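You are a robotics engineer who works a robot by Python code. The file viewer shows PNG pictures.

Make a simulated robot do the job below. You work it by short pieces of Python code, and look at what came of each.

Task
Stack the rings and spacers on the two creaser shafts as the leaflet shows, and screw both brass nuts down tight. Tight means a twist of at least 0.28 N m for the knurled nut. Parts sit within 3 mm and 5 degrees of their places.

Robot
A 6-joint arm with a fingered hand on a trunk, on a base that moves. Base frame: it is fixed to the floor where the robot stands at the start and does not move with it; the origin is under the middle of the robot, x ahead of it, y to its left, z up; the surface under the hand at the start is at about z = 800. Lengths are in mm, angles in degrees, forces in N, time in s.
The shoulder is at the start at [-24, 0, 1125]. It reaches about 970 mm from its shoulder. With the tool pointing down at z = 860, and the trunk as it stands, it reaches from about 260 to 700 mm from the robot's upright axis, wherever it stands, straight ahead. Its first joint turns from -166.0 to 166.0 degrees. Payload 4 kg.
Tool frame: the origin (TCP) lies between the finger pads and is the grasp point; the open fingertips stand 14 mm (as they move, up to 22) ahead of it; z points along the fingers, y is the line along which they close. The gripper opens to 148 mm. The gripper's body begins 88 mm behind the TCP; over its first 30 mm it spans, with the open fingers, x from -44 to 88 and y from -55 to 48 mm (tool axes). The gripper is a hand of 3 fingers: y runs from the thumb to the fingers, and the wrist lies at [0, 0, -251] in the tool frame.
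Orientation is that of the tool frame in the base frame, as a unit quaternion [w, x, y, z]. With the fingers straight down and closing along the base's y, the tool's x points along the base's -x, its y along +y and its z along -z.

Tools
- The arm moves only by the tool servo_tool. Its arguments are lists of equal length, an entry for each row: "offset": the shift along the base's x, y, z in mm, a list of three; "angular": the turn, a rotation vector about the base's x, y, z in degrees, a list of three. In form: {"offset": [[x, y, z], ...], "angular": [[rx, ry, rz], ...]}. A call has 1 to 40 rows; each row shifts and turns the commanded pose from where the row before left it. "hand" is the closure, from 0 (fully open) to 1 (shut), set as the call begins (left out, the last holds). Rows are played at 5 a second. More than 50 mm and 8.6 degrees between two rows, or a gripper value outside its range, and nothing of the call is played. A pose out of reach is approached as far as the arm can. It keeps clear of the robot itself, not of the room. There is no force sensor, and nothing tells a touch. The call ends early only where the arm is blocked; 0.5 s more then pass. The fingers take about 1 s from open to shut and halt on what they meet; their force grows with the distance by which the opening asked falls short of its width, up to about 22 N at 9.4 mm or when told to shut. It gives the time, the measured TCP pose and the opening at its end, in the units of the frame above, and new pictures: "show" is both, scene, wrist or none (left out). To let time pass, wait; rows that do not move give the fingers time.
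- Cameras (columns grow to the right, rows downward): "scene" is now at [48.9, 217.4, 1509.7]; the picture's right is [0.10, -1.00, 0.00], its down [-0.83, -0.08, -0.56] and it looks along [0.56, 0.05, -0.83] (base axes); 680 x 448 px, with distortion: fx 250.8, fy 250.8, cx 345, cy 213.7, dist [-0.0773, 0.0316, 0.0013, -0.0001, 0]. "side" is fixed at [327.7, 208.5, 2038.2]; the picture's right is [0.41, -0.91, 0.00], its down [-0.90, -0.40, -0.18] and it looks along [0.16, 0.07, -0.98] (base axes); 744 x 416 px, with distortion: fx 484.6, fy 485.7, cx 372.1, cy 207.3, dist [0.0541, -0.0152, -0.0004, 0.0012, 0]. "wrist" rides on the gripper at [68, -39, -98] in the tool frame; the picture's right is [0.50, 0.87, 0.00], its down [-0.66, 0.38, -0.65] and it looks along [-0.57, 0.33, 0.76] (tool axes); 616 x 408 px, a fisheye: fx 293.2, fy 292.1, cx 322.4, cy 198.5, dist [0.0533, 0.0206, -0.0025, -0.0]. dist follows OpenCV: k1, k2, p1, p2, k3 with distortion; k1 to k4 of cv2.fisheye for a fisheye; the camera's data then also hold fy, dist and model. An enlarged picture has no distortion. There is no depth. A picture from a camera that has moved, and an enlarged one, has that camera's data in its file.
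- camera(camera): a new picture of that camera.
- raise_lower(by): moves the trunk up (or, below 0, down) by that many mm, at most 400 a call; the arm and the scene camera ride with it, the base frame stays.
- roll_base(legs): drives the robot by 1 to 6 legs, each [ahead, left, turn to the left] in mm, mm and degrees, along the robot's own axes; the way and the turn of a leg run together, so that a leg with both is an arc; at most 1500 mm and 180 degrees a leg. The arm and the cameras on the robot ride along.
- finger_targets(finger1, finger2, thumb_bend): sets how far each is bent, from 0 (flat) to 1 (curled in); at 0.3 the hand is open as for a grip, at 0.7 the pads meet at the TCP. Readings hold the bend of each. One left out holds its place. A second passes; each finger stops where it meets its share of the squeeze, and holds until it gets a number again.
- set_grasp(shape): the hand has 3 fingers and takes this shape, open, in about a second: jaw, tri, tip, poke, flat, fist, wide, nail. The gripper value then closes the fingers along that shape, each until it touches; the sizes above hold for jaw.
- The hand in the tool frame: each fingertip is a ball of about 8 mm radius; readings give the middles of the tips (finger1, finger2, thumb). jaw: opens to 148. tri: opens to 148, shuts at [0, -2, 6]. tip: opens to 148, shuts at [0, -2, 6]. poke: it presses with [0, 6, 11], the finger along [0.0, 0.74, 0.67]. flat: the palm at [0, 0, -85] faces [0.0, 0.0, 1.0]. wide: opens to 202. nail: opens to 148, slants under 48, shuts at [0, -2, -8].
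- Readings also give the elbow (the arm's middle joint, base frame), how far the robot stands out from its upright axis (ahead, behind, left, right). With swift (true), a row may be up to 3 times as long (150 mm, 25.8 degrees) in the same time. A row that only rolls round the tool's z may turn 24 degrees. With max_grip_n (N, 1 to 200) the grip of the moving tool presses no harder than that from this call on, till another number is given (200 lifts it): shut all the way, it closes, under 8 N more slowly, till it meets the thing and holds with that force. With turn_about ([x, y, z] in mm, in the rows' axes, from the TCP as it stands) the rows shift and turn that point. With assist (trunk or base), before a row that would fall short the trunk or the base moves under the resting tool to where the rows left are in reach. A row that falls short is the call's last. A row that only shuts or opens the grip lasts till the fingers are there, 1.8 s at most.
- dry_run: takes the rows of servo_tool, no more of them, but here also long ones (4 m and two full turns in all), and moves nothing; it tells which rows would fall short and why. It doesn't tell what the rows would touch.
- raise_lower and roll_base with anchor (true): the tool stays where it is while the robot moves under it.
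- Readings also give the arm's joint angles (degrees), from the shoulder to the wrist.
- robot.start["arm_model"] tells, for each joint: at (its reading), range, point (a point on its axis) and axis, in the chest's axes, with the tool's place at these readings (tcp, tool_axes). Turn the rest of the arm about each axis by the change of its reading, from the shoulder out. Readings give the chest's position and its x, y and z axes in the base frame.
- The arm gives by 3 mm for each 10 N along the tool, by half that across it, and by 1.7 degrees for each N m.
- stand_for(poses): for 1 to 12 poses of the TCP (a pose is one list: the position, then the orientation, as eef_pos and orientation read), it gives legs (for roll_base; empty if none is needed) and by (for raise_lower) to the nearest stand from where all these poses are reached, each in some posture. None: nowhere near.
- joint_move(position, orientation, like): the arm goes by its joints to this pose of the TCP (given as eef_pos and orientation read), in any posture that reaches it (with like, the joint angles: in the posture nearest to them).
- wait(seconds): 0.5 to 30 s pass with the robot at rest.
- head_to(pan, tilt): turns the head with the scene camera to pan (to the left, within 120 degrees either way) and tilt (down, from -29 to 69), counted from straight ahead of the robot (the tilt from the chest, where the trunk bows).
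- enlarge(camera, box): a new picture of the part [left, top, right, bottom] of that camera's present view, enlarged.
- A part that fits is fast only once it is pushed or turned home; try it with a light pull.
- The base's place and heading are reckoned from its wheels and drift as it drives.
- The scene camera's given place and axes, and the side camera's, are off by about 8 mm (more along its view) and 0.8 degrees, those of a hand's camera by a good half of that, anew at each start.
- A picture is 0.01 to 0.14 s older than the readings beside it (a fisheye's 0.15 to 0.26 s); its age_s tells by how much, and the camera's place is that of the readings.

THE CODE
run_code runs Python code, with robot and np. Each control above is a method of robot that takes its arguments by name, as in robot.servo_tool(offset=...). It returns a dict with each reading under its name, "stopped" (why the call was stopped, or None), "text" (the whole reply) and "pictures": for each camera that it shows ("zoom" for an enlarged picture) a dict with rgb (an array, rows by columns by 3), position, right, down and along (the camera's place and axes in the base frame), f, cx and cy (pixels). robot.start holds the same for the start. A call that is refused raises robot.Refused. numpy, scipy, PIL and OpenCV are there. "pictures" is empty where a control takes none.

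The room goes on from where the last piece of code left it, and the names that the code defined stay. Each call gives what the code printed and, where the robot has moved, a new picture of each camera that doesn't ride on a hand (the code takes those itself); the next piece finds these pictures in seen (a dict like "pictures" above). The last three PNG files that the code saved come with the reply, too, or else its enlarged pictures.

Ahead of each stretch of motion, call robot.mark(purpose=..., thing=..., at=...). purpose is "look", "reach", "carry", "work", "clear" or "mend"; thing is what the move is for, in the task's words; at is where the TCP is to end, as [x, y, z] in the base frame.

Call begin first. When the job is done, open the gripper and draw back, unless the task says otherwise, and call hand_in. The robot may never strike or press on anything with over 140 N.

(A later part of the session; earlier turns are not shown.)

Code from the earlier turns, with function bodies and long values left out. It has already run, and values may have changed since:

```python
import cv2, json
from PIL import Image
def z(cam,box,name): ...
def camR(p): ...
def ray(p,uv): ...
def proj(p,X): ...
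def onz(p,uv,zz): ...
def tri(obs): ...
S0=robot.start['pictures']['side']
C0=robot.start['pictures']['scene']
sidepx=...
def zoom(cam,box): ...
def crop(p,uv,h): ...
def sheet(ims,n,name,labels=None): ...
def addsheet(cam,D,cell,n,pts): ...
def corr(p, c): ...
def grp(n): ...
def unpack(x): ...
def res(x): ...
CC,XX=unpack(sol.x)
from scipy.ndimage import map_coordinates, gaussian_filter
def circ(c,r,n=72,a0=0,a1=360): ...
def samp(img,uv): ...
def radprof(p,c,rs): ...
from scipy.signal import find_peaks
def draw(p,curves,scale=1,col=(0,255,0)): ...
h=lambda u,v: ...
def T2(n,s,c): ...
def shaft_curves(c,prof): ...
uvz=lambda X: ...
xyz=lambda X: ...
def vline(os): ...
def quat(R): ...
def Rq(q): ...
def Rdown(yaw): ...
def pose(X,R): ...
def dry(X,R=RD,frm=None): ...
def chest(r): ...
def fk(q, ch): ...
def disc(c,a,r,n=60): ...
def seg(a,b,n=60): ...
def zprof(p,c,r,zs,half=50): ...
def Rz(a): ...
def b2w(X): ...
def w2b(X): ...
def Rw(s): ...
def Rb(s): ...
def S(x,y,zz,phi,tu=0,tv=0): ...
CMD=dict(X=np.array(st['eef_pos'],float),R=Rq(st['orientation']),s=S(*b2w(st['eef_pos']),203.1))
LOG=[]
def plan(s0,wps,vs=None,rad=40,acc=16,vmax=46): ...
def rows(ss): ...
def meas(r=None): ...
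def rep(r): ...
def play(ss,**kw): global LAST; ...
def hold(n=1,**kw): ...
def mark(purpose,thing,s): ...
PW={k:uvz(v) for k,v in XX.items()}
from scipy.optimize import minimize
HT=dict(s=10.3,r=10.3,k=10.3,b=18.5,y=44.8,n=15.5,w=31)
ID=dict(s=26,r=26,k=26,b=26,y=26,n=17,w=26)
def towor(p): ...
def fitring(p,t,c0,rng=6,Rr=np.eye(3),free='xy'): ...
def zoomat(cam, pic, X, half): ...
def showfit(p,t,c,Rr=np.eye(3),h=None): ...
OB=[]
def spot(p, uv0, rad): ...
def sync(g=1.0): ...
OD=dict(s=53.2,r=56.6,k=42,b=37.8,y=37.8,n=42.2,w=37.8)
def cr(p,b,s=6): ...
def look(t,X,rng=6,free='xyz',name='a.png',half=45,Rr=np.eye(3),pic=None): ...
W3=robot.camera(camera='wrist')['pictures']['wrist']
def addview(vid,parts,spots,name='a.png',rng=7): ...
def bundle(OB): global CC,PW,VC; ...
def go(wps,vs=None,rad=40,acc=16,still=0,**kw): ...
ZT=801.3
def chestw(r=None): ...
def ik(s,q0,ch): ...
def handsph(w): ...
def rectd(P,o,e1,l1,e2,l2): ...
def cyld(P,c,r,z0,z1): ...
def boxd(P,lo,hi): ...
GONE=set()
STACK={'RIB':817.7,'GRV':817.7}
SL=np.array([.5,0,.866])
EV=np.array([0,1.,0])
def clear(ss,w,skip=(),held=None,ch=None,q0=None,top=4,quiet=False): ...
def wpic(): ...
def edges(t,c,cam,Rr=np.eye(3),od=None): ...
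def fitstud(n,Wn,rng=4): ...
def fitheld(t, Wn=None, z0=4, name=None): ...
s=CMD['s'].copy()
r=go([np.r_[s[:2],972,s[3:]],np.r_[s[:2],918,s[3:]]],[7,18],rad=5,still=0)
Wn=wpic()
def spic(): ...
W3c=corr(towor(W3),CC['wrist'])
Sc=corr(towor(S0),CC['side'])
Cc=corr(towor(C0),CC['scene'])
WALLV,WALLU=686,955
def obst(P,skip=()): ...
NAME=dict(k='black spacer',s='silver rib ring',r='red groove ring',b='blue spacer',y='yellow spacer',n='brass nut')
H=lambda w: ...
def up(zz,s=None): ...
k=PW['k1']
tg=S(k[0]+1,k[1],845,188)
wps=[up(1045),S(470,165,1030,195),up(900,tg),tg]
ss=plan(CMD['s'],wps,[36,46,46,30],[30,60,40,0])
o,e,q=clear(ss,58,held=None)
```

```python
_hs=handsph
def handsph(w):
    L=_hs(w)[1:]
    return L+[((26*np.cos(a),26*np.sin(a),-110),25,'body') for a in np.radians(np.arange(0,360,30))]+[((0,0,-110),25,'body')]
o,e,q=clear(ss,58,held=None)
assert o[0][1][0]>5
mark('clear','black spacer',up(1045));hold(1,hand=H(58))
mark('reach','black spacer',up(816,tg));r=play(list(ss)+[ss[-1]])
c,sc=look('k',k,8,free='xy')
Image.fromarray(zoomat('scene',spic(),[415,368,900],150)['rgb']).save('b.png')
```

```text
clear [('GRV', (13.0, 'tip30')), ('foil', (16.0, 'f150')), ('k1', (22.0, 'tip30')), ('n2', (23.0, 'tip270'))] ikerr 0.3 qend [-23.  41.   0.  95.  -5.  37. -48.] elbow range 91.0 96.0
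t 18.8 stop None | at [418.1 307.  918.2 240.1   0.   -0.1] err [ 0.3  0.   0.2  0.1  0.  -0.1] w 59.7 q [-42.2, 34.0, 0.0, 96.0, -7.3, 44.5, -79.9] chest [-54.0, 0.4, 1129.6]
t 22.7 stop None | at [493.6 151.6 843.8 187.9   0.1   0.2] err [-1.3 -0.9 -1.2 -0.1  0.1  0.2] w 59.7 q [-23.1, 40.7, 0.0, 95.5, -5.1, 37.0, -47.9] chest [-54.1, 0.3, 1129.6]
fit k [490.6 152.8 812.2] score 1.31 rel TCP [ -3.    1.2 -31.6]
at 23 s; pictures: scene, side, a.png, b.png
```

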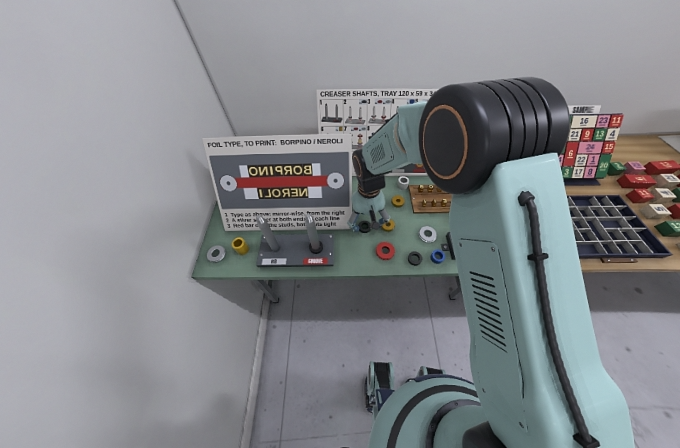

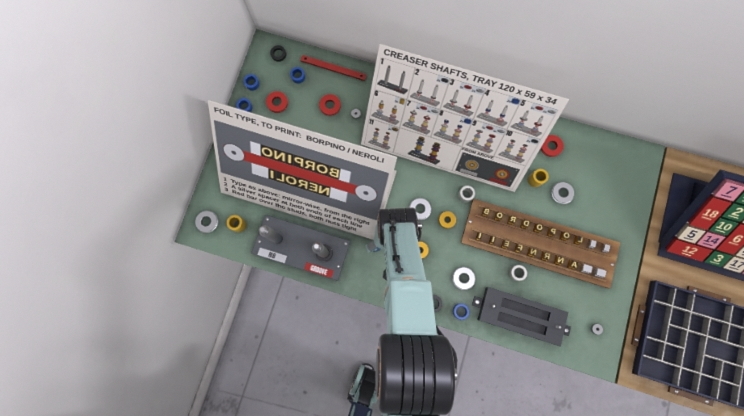

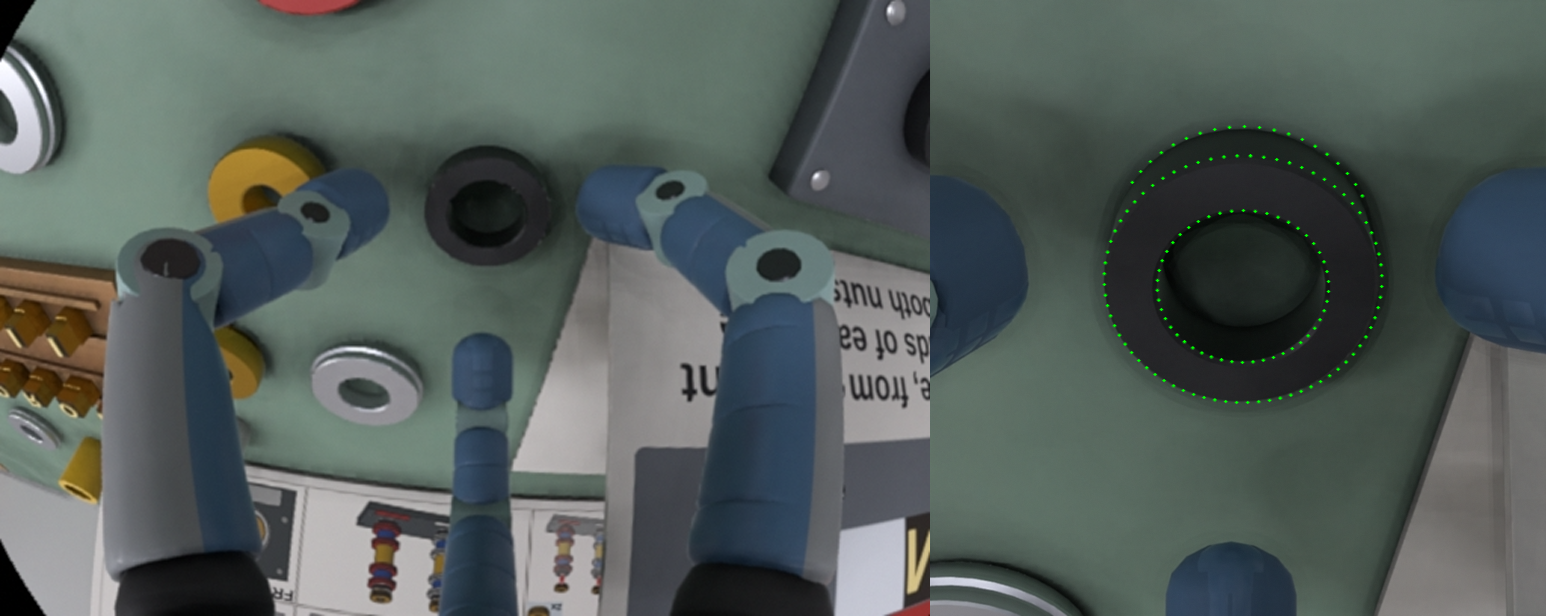

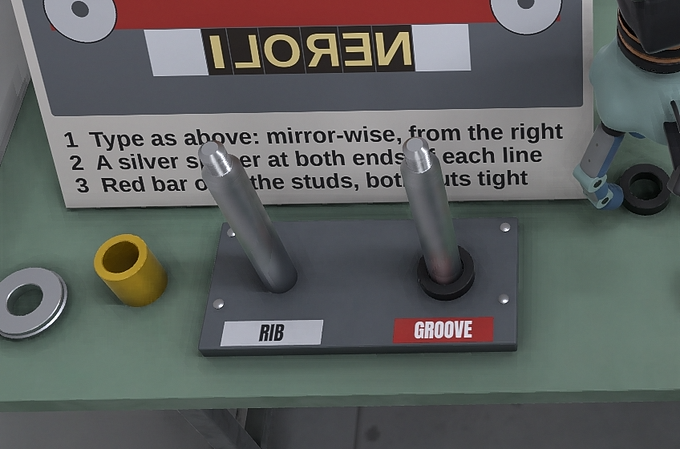

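```python
OFF=np.array([1.1,.5,0])
def centre_shift(c):
    m=meas();R=Rw(m);ax=R[:,2];p=m[:3]+R@OFF
    p=p+ax*((c[2]-p[2])/ax[2]) if abs(CMD['s'][4])+abs(CMD['s'][5])<.01 else p
    return (c-p)[:2]
def grasp(key,c,zg,grip=14,tol=5.5,purpose='reach'):
    t=key[0];d=centre_shift(c);s=CMD['s'].copy();e=meas()-s;s[:2]+=d;s[2]=zg-np.clip(e[2],-1,1)*.6
    mark(purpose,NAME[t],s)
    go([up(s[2]+13,s),s],[14,7],rad=6,acc=8)
    c2,sc=look(t,c,6,free='xy');d=centre_shift(c2);print('off',d)
    if sc<0.9 or np.linalg.norm(d)>tol: print('NOT CLOSING');return False
    r=hold(1,hand=1.0,max_grip_n=grip);print(r['fingertips']);GONE.add(key)
    c,Rr,im=fitheld(t,None,float(meas()[2]-c[2]));Image.fromarray(im).save('b.png');return True
grasp('k1',c,815.8)
```

```text
t 23.7 stop None | at [491.  153.  816.  187.9   0.1   0.2] err [-1.8  0.  -0.4 -0.1  0.1  0.2] w 59.7 q [-23.1, 43.7, 0.0, 95.7, -5.5, 33.9, -47.4] chest [-54.0, 0.4, 1129.6]
fit k [490.8 153.1 812.2] score 1.03 rel TCP [-0.2  0.1 -3.8]
off [ 0.67 -0.79]
t 25.3 stop None | at [490.8 153.  816.1 187.9   0.1   0.2] err [-2.   0.  -0.3 -0.1  0.1  0.2] w 38.1 q [-23.1, 43.6, 0.0, 95.8, -5.5, 33.9, -47.4] chest [-54.0, 0.4, 1129.6]
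[[21.3, 13.5, 4.2], [-22.4, 12.1, 5.4], [0.2, -26.6, 5.1]]
held k rel TCP (world axes) [-1.  -1.3 -4.8] tool axes [ 0.5 -1.6  4.8] lean u,v [ 0.1 -0.6] score 1.47
at 25 s; pictures: scene, side, a.png, b.png
```

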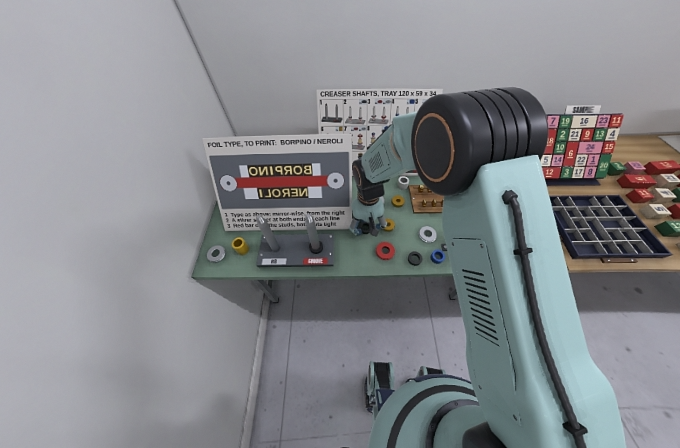

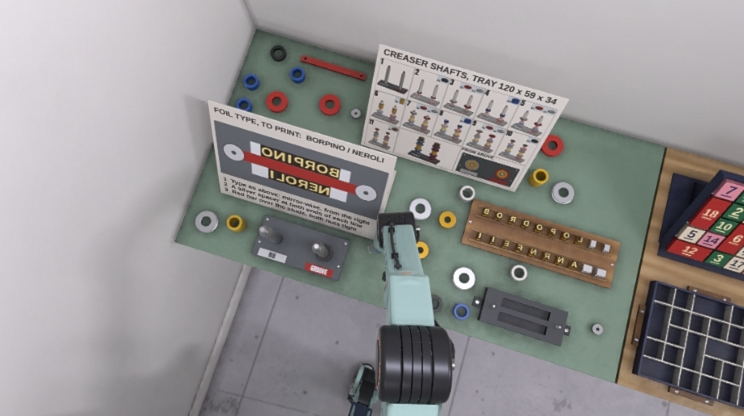

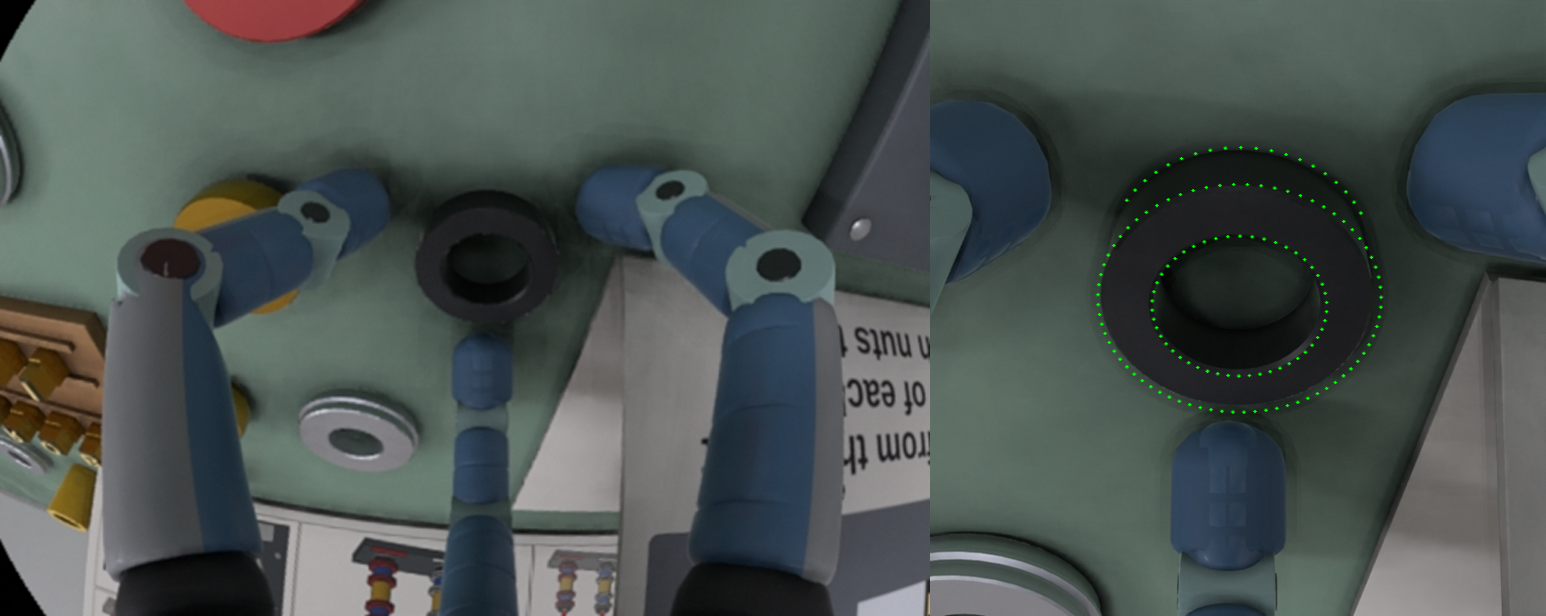

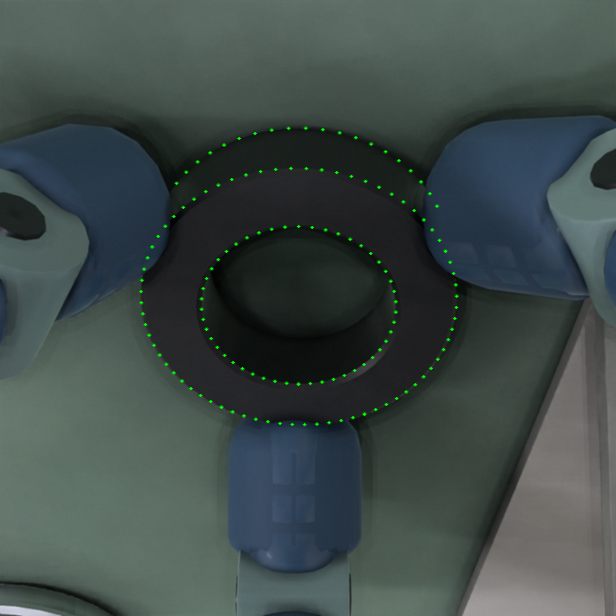

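```python
HELD={}
def held_off(t):
    m=meas();c,Rr,im=fitheld(t,None,HELD.get('z',4));HELD.update(off=Rw(m).T@(c-m[:3]),t=t);return c,Rr,im
HELD.update(off=np.array([.5,-1.6,4.8]),t='k')
def hover_pose(sh,phi,tu=0,tv=0,gap=4):
    s=S(0,0,0,phi,tu,tv);s[:3]=PW[sh]+[0,0,gap+HT[HELD['t']]]-Rw(s)@HELD['off'];return s
def align(sh):
    t=HELD['t'];Wn=wpic();c,Rr,im=fitheld(t,Wn,HELD['off'][2]);cs,sc,p,pc=fitstud(sh,Wn,6)
    b=c-Rr[:,2]*HT[t]*.5;print('stud',cs.round(1),round(sc,2),'stud-ring',(cs-b).round(1))
    sheet([im,showfit(pc,'T',cs)],2,'a.png');return (cs-b)[:2],sc,Rr
tg=hover_pose('RIB',200)+S(1.2,0,.5,0)
wps=[up(850),S(475,165,1050,190),up(1055,tg),tg]
ss=plan(CMD['s'],wps,[12,46,46,14],[20,70,30,0]);o,e,q=clear(ss,40,held='k')
assert o[0][1][0]>2
mark('carry','black spacer',up(918,tg));r=play(list(ss)+[ss[-1]])
d,sc,Rr=align('RIB')
```

```text
clear [('RIB', (3.0, 'held')), ('foil', (15.0, 'tip30')), ('n2', (17.0, 'f270')), ('foilbase', (18.0, 'tip30'))] ikerr 0.3 qend [-53.  39.   0.  71.  -7.  66. -32.] elbow range 69.0 97.0
t 29.4 stop None | at [ 416.1  434.4 1015.2  199.6    0.1   -0. ] err [-1.4  2.2  2.1 -0.4  0.1 -0. ] w 38.0 q [-53.0, 38.7, 0.0, 70.7, -6.6, 66.1, -31.2] chest [-54.0, 0.4, 1129.6]
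held k rel TCP (world axes) [-0.4 -1.8 -4.5] tool axes [ 0.1 -1.8  4.5] lean u,v [ 0.4 -0.2] score 1.8
stud [420.4 436.6 993. ] 1.43 stud-ring [  4.8   3.9 -12.3]
at 29 s; pictures: scene, side, a.png
```

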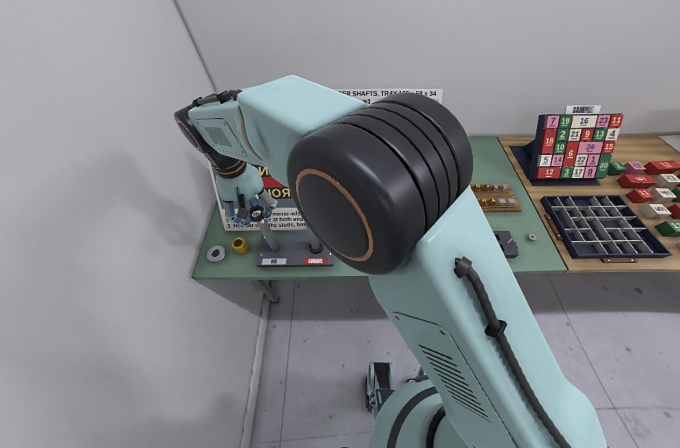

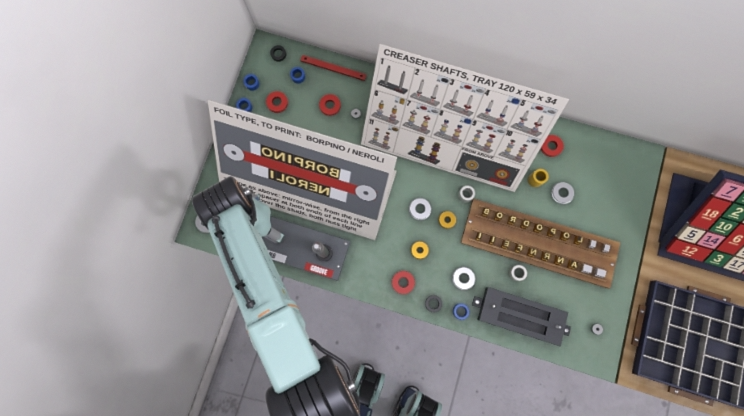

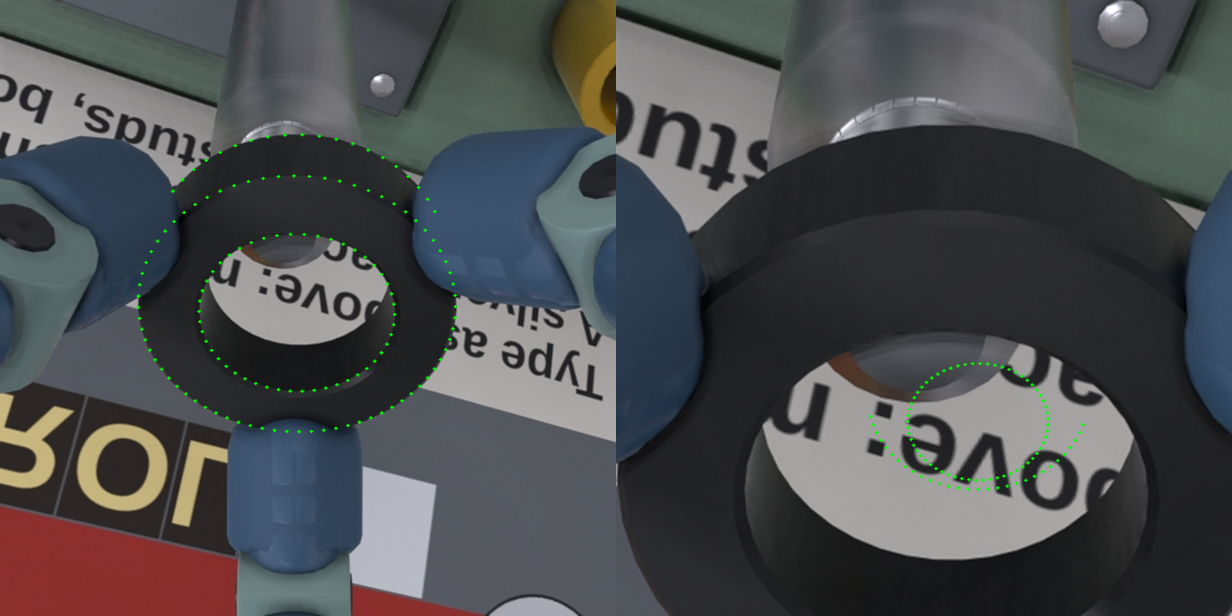

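```python
p4=[o for o in OB if o[2]=='GRV' and o[4]==4][0];pc4=corr(p4[1],CC['wrist']);c4=onz(pc4,p4[3],PW['GRV'][2])[0]
zs=np.arange(-35,1,.1)
for rr in(7.6,8.0,12.3):
    g=zprof(pc4,c4,rr,c4[2]+zs,40);pk=find_peaks(g,prominence=g.max()*0.15)[0];print(rr,zs[pk],g[pk].round(1))
img=gaussian_filter(pc4['rgb'].astype(float),(1,1,0));d=pc4['position']-c4;e=np.cross([0,0,1],d);e/=np.linalg.norm(e);rs=np.arange(-16,16,.05)
for zz in(-5,-45):
    v=samp(img,proj(pc4,c4+[0,0,zz]+np.outer(rs,e)));g=np.linalg.norm(np.gradient(v,axis=0),axis=1);pk=find_peaks(g,prominence=g.max()*0.2)[0];print(zz,rs[pk])
def visible(P,cam,held):
    if held is None: return np.ones(len(P),bool)
    t,c,Rr=held;Pl=(P-c)@Rr;cl=(cam-c)@Rr;ok=np.ones(len(P),bool);ro=OD[t]/2+(2.2 if t=='s' else .8);ri=ID[t]/2-.8
    for zz in np.linspace(0,-HT[t],8):
        f=(zz-Pl[:,2])/(cl[2]-Pl[:,2]);Q=Pl+(cl-Pl)*f[:,None];r=np.hypot(Q[:,0],Q[:,1]);ok&=~((f>0)&(r<ro)&(r>ri))
    return ok
def shaftmodel(c,cam,zlow):
    d=cam-c;a=np.degrees(np.arctan2(d[1],d[0]));D=np.hypot(d[0],d[1]);P=[];T=[]
    def arc(r,dz,n,a0,a1):
        p=circ([0,0,dz],r,n,a0,a1);P.append(p);T.append(np.c_[-p[:,1],p[:,0],0*p[:,0]]/r)
    arc(5.15,0,40,0,360);arc(8.1,-3,30,a+95,a+265)
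    if zlow<-21: arc(7.8,-20,20,a-55,a+55)
    for r,z0,z1,n in[(8,-4,max(-18,zlow),6),(12.3,-30,max(zlow,-100),20)]:
        if z1>z0: continue
        for sg in(-1,1):
            b=np.radians(a)+sg*np.arccos(r/D);P.append(np.c_[np.full(n,r*np.cos(b)),np.full(n,r*np.sin(b)),np.linspace(z0,z1,n)]);T.append(np.tile([0,0,1.],(n,1)))
    return np.vstack(P),np.vstack(T)
def fitshaft(sh,Wn,held=None,rng=5,c0=None):
    c0=np.array(PW[sh] if c0 is None else c0,float);p=corr(zoomat('wrist',Wn,c0-[0,0,25],42),CC['wrist'])
    P,T=shaftmodel(c0,p['position'],STACK[sh]-c0[2]+25 if STACK[sh]<950 else STACK[sh]-c0[2]+3)
    pxmm=np.linalg.norm(np.diff(proj(p,[c0,c0+camR(p)[0]]),axis=0))
    uv=proj(p,P+c0);tg=proj(p,P+c0+T*.1)-uv;n=np.c_[tg[:,1],-tg[:,0]];n/=np.linalg.norm(n,axis=1)[:,None];tn=np.c_[-n[:,1],n[:,0]]
    def mk(sig):
        img=gaussian_filter(np.sqrt(p['rgb'].astype(float)+4)*16,(sig*pxmm,sig*pxmm,0));gy,gx=np.gradient(img,axis=(0,1));gx*=pxmm*sig;gy*=pxmm*sig
        def f(d):
            Q=P+c0+np.r_[d,0];ok=visible(Q,p['position'],held);uv=proj(p,Q);a,b=samp(gx,uv),samp(gy,uv)
            gn=np.linalg.norm(a*n[:,:1]+b*n[:,1:],axis=1);gt=np.linalg.norm(a*tn[:,:1]+b*tn[:,1:],axis=1)
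            v=np.minimum(np.log1p(np.maximum(gn-2*gt,0)/2),1.6)
            return -(v[ok].sum()+0.45*(~ok).sum())/len(v)
        return f
    f=mk(.4);g=np.arange(-rng,rng+.01,.5);sc=[(f(np.array([a,b])),a,b) for a in g for b in g];d=np.array(min(sc)[1:])
    f=mk(.22);o=minimize(f,d,method='Nelder-Mead',options=dict(xatol=.02,fatol=1e-5,initial_simplex=np.vstack([d,d+np.eye(2)*.4])));c=c0+np.r_[o.x,0]
    im=np.ascontiguousarray(p['rgb'].copy());Q=P+c;ok=visible(Q,p['position'],held)
    for (u,v),k_ in zip(proj(p,Q),ok): cv2.circle(im,(int(round(u*16)),int(round(v*16))),16,(0,255,0) if k_ else (255,0,0),-1,cv2.LINE_AA,4)
    return c,-o.fun,im
def align(sh,rng=5):
    t=HELD['t'];Wn=wpic();c,Rr,im=fitheld(t,Wn,HELD['off'][2]);cs,sc,im2=fitshaft(sh,Wn,(t,c,Rr),rng)
    b=c-Rr[:,2]*HT[t]*.5;print('stud',cs.round(1),round(sc,2),'stud-ring',(cs-b).round(1))
    sheet([im,im2],2,'a.png');return (cs-b)[:2],sc,Rr
d,sc,Rr=align('RIB')
```

```text
7.6 [-21.7 -19.9 -16.  -13.9 -10.   -8.   -5.9  -3.9] [11.1 11.2  2.4  2.4  2.5  3.   3.   5.3]
8.0 [-20.3 -18.6 -14.6 -12.7 -10.7  -8.7  -6.6  -4.7  -2.6] [11.3 11.5  2.3  2.6  2.6  2.6  2.9  3.3  5.6]
12.3 [-27.3  -6.7  -6.5  -6.1  -5.8  -2.7  -0.8] [0.8 1.9 1.6 3.3 3.9 1.4 1.2]
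-5 [-8.55 -8.   -4.6   8.5 ]
-45 [-12.75  12.6 ]
held k rel TCP (world axes) [-0.4 -1.8 -4.5] tool axes [ 0.1 -1.8  4.5] lean u,v [ 0.4 -0.2] score 1.78
stud [414.1 429.8 993. ] 0.88 stud-ring [ -1.6  -2.9 -12.3]
at 29 s; pictures: a.png
```

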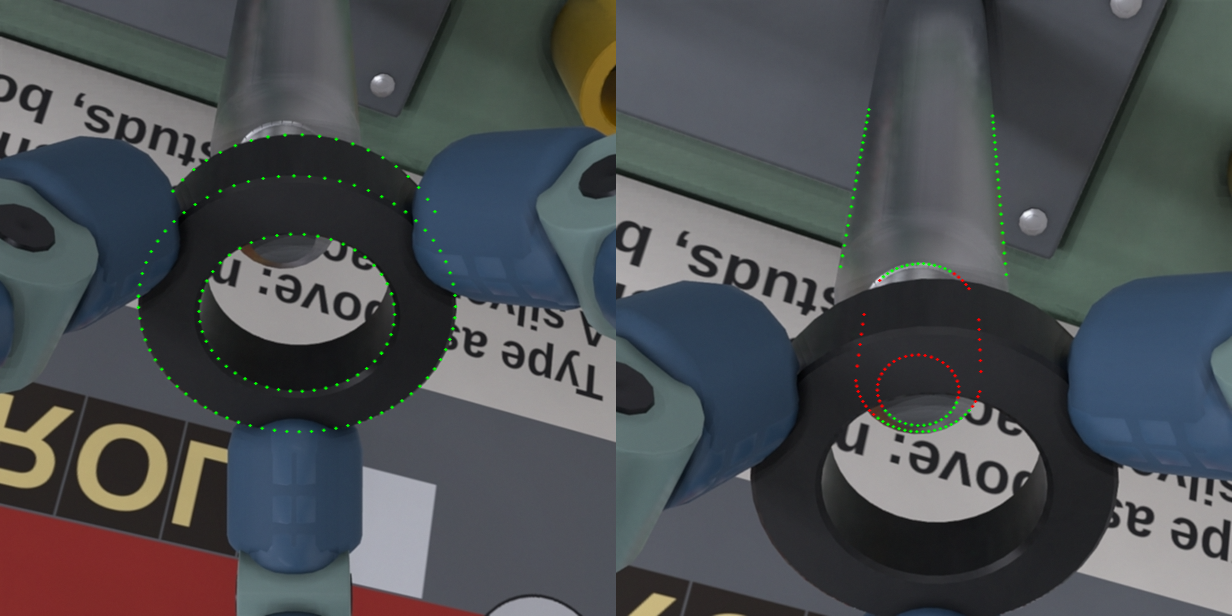

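```python
def shaftmodel(c,cam,zlow):
    d=cam-c;a=np.degrees(np.arctan2(d[1],d[0]));D=np.hypot(d[0],d[1]);P=[];T=[]
    def arc(r,dz,n,a0,a1):
        p=circ([0,0,dz],r,n,a0,a1);P.append(p);T.append(np.c_[-p[:,1],p[:,0],0*p[:,0]]/r)
    arc(5.15,0,40,0,360);arc(8.1,-3,30,a+95,a+265)
    if zlow<-21: arc(8,-20.3,20,a-55,a+55)
    for r,z0,z1,n in[(8.1,-4,max(-18,zlow),6),(12.55,-30,max(zlow,-100),20)]:
        if z1>z0: continue
        for sg in(-1,1):
            b=np.radians(a)+sg*np.arccos(r/D);P.append(np.c_[np.full(n,r*np.cos(b)),np.full(n,r*np.sin(b)),np.linspace(z0,z1,n)]);T.append(np.tile([0,0,1.],(n,1)))
    return np.vstack(P),np.vstack(T)
def insert(sh,d,zend=None):
    t=HELD['t'];s=CMD['s'].copy();s[:2]+=d;below=HELD['off'][2]+HT[t]
    zend=zend or max(918,STACK[sh]+below+3)
    zc=993-29+below   # ring's lower edge past the cone
    wps=[up(s[2]-4,s),up(max(zc,zend),s)]+([up(zend,s)] if zend<zc-1 else [])
    r=go(wps,[8,8,20][:len(wps)],rad=3,acc=10);print(r['fingertips'])
    Wn=wpic();A=cv2.resize(Wn['rgb'],(678,449),interpolation=cv2.INTER_CUBIC)
    sheet([A,zoomat('scene',spic(),[415,368,910],150)['rgb']],2,'b.png')
insert('RIB',d)
def bestphi(key,w,zg,rng=range(170,290,10),tu=0,tv=0):
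    k=PW[key]
    for phi in rng:
        print(phi,end=' ');clear([S(k[0],k[1],zg+dz,phi,tu,tv) for dz in(80,40,15,0)],w,skip=[key],top=3)
bestphi('r1',76,816,range(170,260,15))
```

```text
t 31.6 stop None | at [413.8 430.9 916.6 199.6   0.1  -0. ] err [-2.1  1.5 -1.4 -0.4  0.1 -0. ] w 38.0 q [-52.0, 44.9, 0.0, 76.2, -7.4, 54.4, -30.6] chest [-54.0, 0.4, 1129.6]
[[21.3, 13.5, 4.2], [-22.3, 12.8, 5.4], [0.3, -25.1, 5.6]]
170 clear [('n2', (4.0, 'f150')), ('k3', (16.0, 'f270')), ('b1', (80.0, 'f270'))] ikerr 0.3 qend [-19.  35.   0. 117.  -7.  21. -32.] elbow range 117.0 117.0
185 clear [('n2', (8.0, 'f150')), ('k3', (9.0, 'f270')), ('b1', (71.0, 'f270'))] ikerr 0.3 qend [-19.  35.   0. 117.  -7.  21. -47.] elbow range 117.0 117.0
200 clear [('k3', (9.0, 'f270')), ('n2', (20.0, 'f150')), ('b1', (67.0, 'f270'))] ikerr 0.3 qend [-19.  35.   0. 117.  -7.  21. -62.] elbow range 117.0 117.0
215 clear [('k3', (16.0, 'f270')), ('n2', (34.0, 'f150')), ('s3', (59.0, 'f270'))] ikerr 0.3 qend [-19.  35.   0. 117.  -7.  21. -77.] elbow range 117.0 117.0
230 clear [('k3', (28.0, 'f270')), ('n2', (48.0, 'f270')), ('s3', (55.0, 'f270'))] ikerr 0.3 qend [-19.  35.   0. 117.  -7.  21. -92.] elbow range 117.0 117.0
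245 clear [('n2', (33.0, 'f270')), ('k3', (42.0, 'f270')), ('s3', (58.0, 'f270'))] ikerr 0.3 qend [ -19.   35.    0.  117.   -7.   21. -107.] elbow range 117.0 117.0
at 32 s; pictures: scene, side, b.png
```

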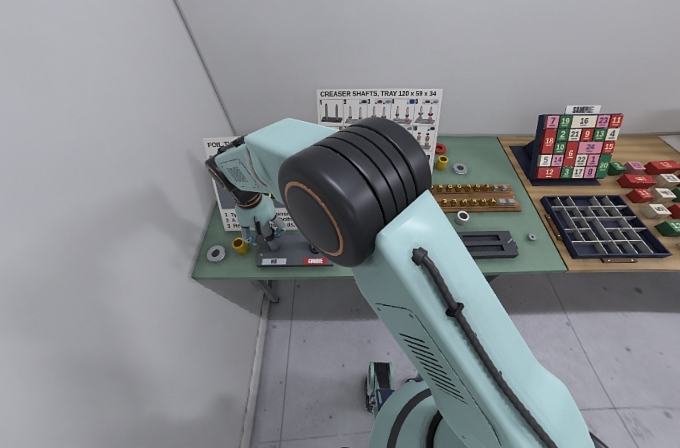

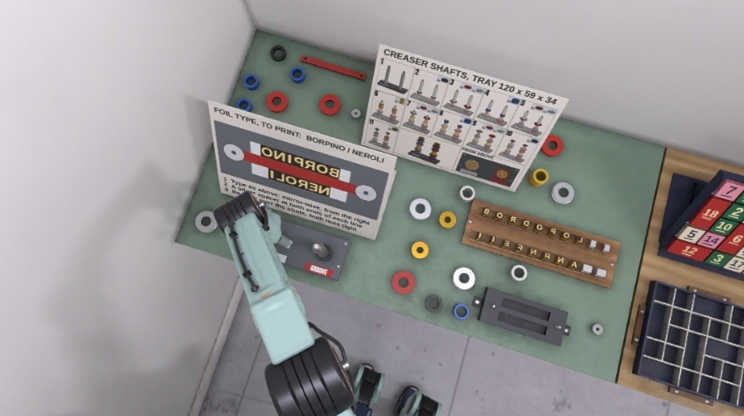

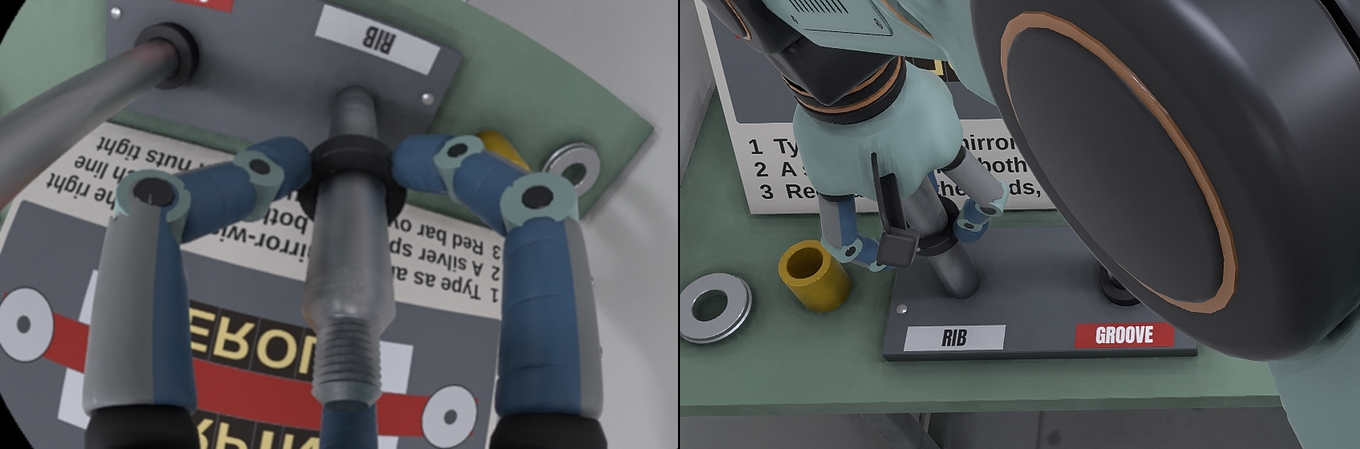

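```python
def stackpic(name='c.png'):
    Sn=corr(towor(robot.camera(camera='side')['pictures']['side']),CC['side'])
    sheet([zoomat('scene',spic(),[415,368,900],135)['rgb'],zoomat('side',Sn,[415,368,900],120)['rgb']],2,name)
def release_to(sh,key,w,wps,vs,rads,minclear=4,zg=816,rng=8):
    t=HELD['t'];ss=plan(CMD['s'],wps,vs,rads);STACK[sh]+=HT[t]
    o,e,q=clear(ss[1:],w)
    if o[0][1][0]<minclear or e>1: STACK[sh]-=HT[t];raise RuntimeError('not clear')
    mark('clear',NAME[t],wps[0]);hold(1,hand=H(w))
    mark('reach',NAME[key[0]],up(zg,wps[-1]));play(list(ss)+[ss[-1]])
    c,sc=look(key[0],PW[key],rng,free='xy');stackpic('b.png');return c,sc
k=PW['r1'];tg=S(k[0],k[1],845,228)
c,sc=release_to('RIB','r1',78,[up(1050),S(408,150,1040,222),up(910,tg),tg],[36,46,46,30],[30,60,40,0])
```

```text
clear [('RIB', (24.0, 'tip30')), ('r1', (24.0, 'tip30')), ('GRV', (33.0, 'f270')), ('k3', (39.0, 'tip270'))] ikerr 0.1 qend [-19.  31.   0. 117.  -6.  24. -91.] elbow range 71.0 117.0
t 32.7 stop None | at [413.6 431.1 917.1 199.6   0.1  -0. ] err [-2.3  1.7 -0.9 -0.4  0.1 -0. ] w 77.5 q [-52.0, 44.8, 0.0, 76.2, -7.3, 54.4, -30.6] chest [-54.1, 0.4, 1129.6]
t 36.8 stop None | at [406.7  95.2 844.7 227.7   0.2  -0.2] err [ 0.5  1.2 -0.3 -0.3  0.2 -0.2] w 77.6 q [-19.0, 31.4, 0.0, 117.0, -5.5, 24.7, -91.0] chest [-53.9, 0.4, 1129.6]
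fit r [405.4  93.5 812.3] score 1.1 rel TCP [ -1.3  -1.7 -32.4]
at 37 s; pictures: scene, side, a.png, b.png
```

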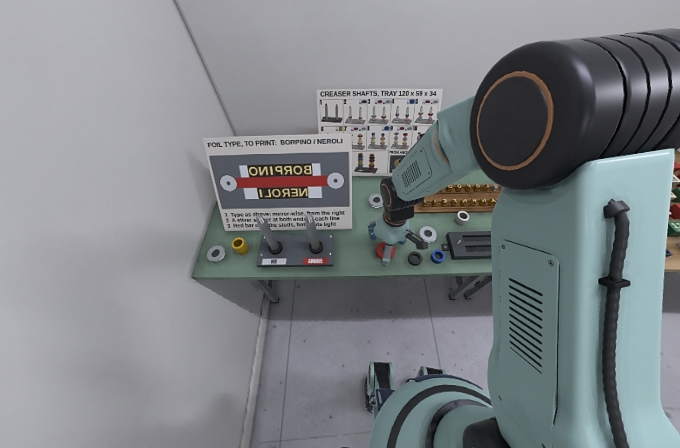

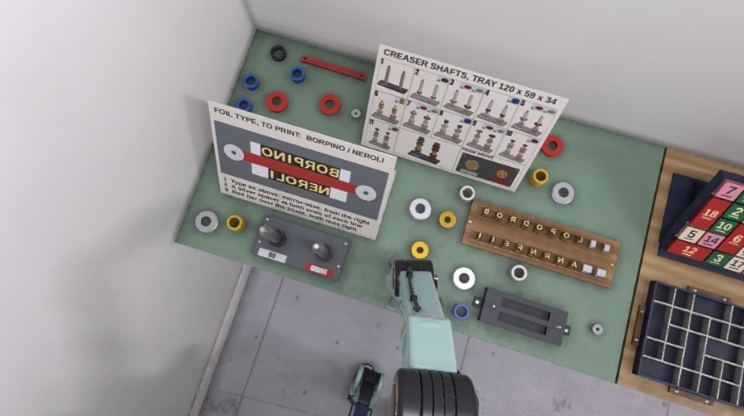

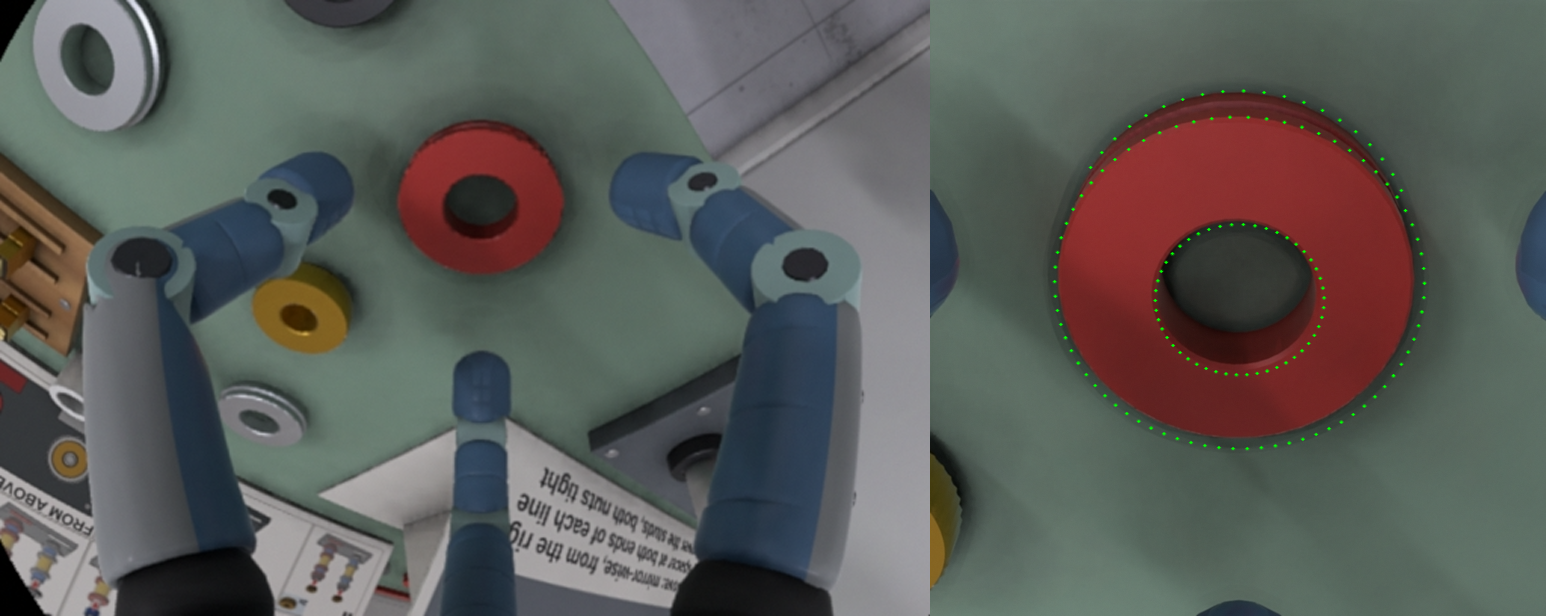

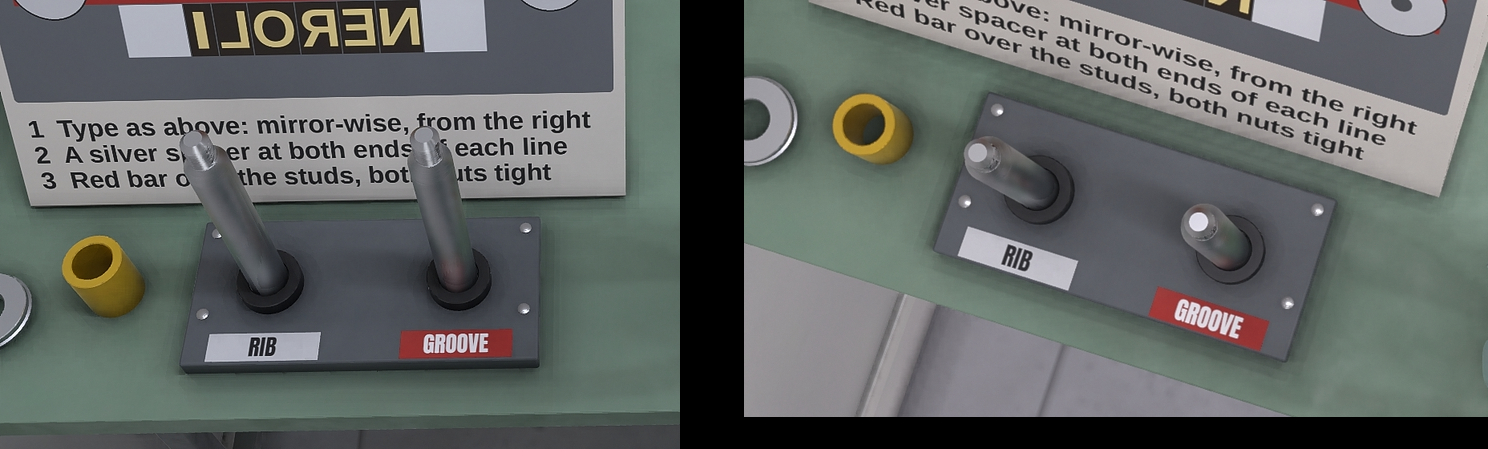

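```python
Wn=wpic();print(Wn['age_s'],len(LOG[-1]['text']))
for n in['r1','n2','s3','s2']:
    pc=corr(zoomat('wrist',Wn,PW[n],45),CC['wrist']);c_,sc=fitring(pc,n[0],PW[n],3,free='xyz');print(n,c_-PW[n],sc)
pc=corr(zoomat('wrist',Wn,PW['r1'],45),CC['wrist']);c_,sc=fitring(pc,'r',PW['r1'],3,free='xyz')
rs=np.arange(8,34,.05);g=radprof(pc,c_,rs);print(2*rs[find_peaks(g,prominence=g.max()*.15)[0]])
cur=[circ(PW[n],OD[n[0]]/2,150) for n in['k3','r1','s2','s3','n2']]+[circ(PW[n],4,30) for n in('rC','rD')]
Image.fromarray(draw(Wn,cur,2)).save('a.png')
print(plan(S(413,430,918,200),[S(413,430,1050,200),S(408,150,1040,222),up(910,tg),tg],[36,46,46,30],[30,60,40,0])[-6:])
```

```text
0.224 623
r1 [ 1.01  0.53 -6.11] 1.8462618353650007
n2 [ 0.9   0.61 -5.98] 1.8377634597495647
s3 [ 0.5   1.63 -5.58] 1.8689570768820345
s2 [-0.55  0.23 -4.84] 1.613867850869114
[25.6 56.7]
[[407.03 118.61 967.06 225.37   0.     0.  ]
 [406.64 106.07 937.25 226.71   0.     0.  ]
 [406.39  98.06 909.44 227.57   0.     0.  ]
 [406.28  94.34 880.73 227.97   0.     0.  ]
 [406.27  94.06 855.56 228.     0.     0.  ]
 [406.27  94.06 845.   228.     0.     0.  ]]
at 37 s; pictures: a.png
```

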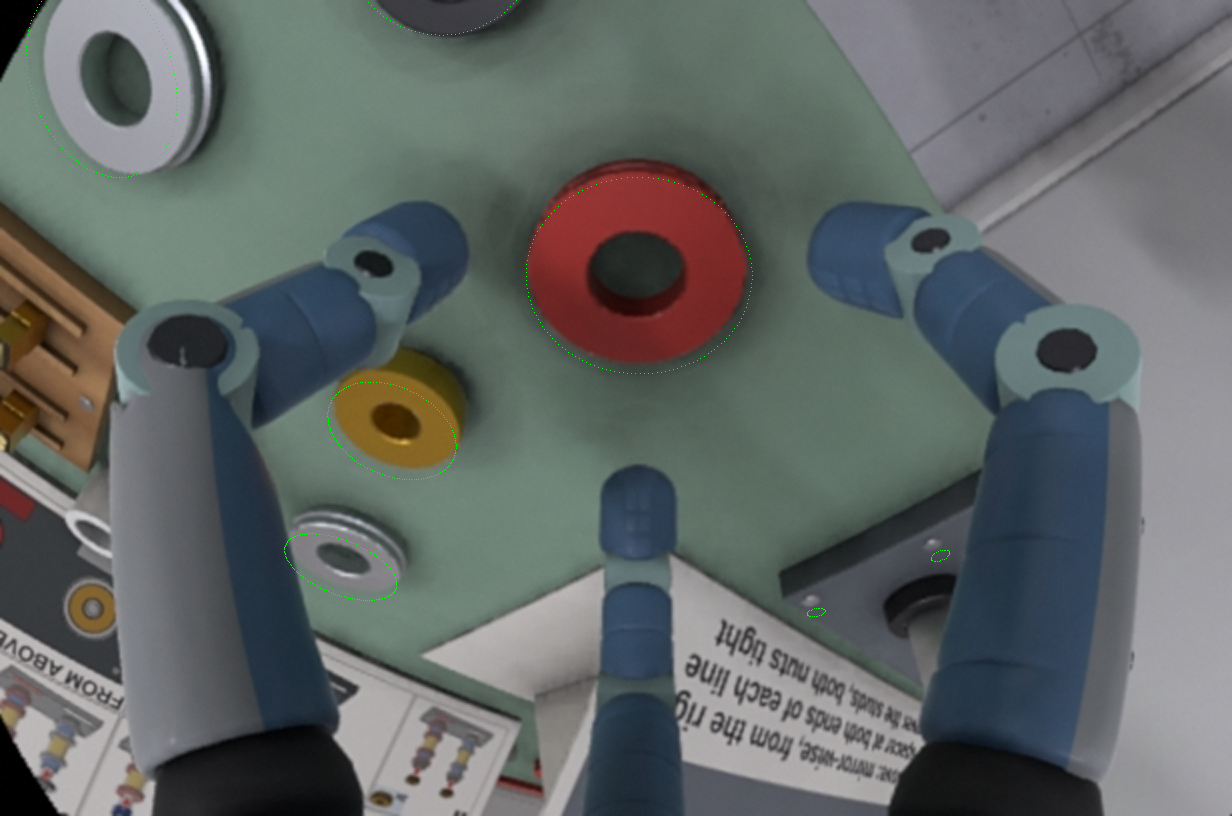

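```python
ID.update(r=25.7)
def grasp(key,c,zg,grip=14,tol=5.5,purpose='reach'):
    t=key[0];d=centre_shift(c);s=CMD['s'].copy();e=meas()-s;s[:2]+=d;s[2]=zg-np.clip(e[2],-1,1)*.6
    mark(purpose,NAME[t],s)
    go([up(s[2]+13,s),s],[14,7],rad=6,acc=8)
    c2,sc=look(t,np.r_[c[:2],PW[key][2]-1],6,free='xyz');d=centre_shift(c2);print('off',d)
    if sc<0.9 or np.linalg.norm(d)>tol: print('NOT CLOSING');return False
    return close(key,grip)
def close(key,grip=14):
    t=key[0];r=hold(1,hand=1.0,max_grip_n=grip);print(r['fingertips']);GONE.add(key)
    HELD['z']=float(meas()[2]-PW[key][2]);c,Rr,im=held_off(t);Image.fromarray(im).save('b.png');return True
if grasp('r1',np.r_[c_[:2],812.3],815.8):
    addview(5,['n2','s3','s2'],{},'c.png',4)
```

```text
t 38.0 stop None | at [407.1  92.3 816.6 227.7   0.2  -0.2] err [-1.1 -0.9  0.6 -0.3  0.2 -0.2] w 77.6 q [-18.4, 35.5, 0.0, 116.2, -6.1, 21.3, -90.8] chest [-54.0, 0.4, 1129.6]
fit r [405.1  93.2 812.3] score 1.87 rel TCP [-2.   0.9 -4.3]
off [-0.8   0.74]
t 39.8 stop None | at [406.7  92.4 816.3 227.7   0.2  -0.2] err [-1.5 -0.7  0.3 -0.3  0.2 -0.2] w 52.0 q [-18.5, 35.5, 0.0, 116.3, -6.2, 21.2, -90.7] chest [-54.1, 0.4, 1129.6]
[[30.0, 17.5, 4.9], [-28.4, 17.3, 5.7], [0.3, -31.1, 4.9]]
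held r rel TCP (world axes) [-1.7 -0.  -2.5] tool axes [1.6 0.5 2.5] lean u,v [ 0.2 -0.2] score 1.79
n2 [0.1 0.2 0. ] 1.53
s3 [-0.1 -0.6  0. ] 1.55
s2 [1.4 1.  0. ] 0.65
at 40 s; pictures: scene, side, a.png, b.png, c.png
```

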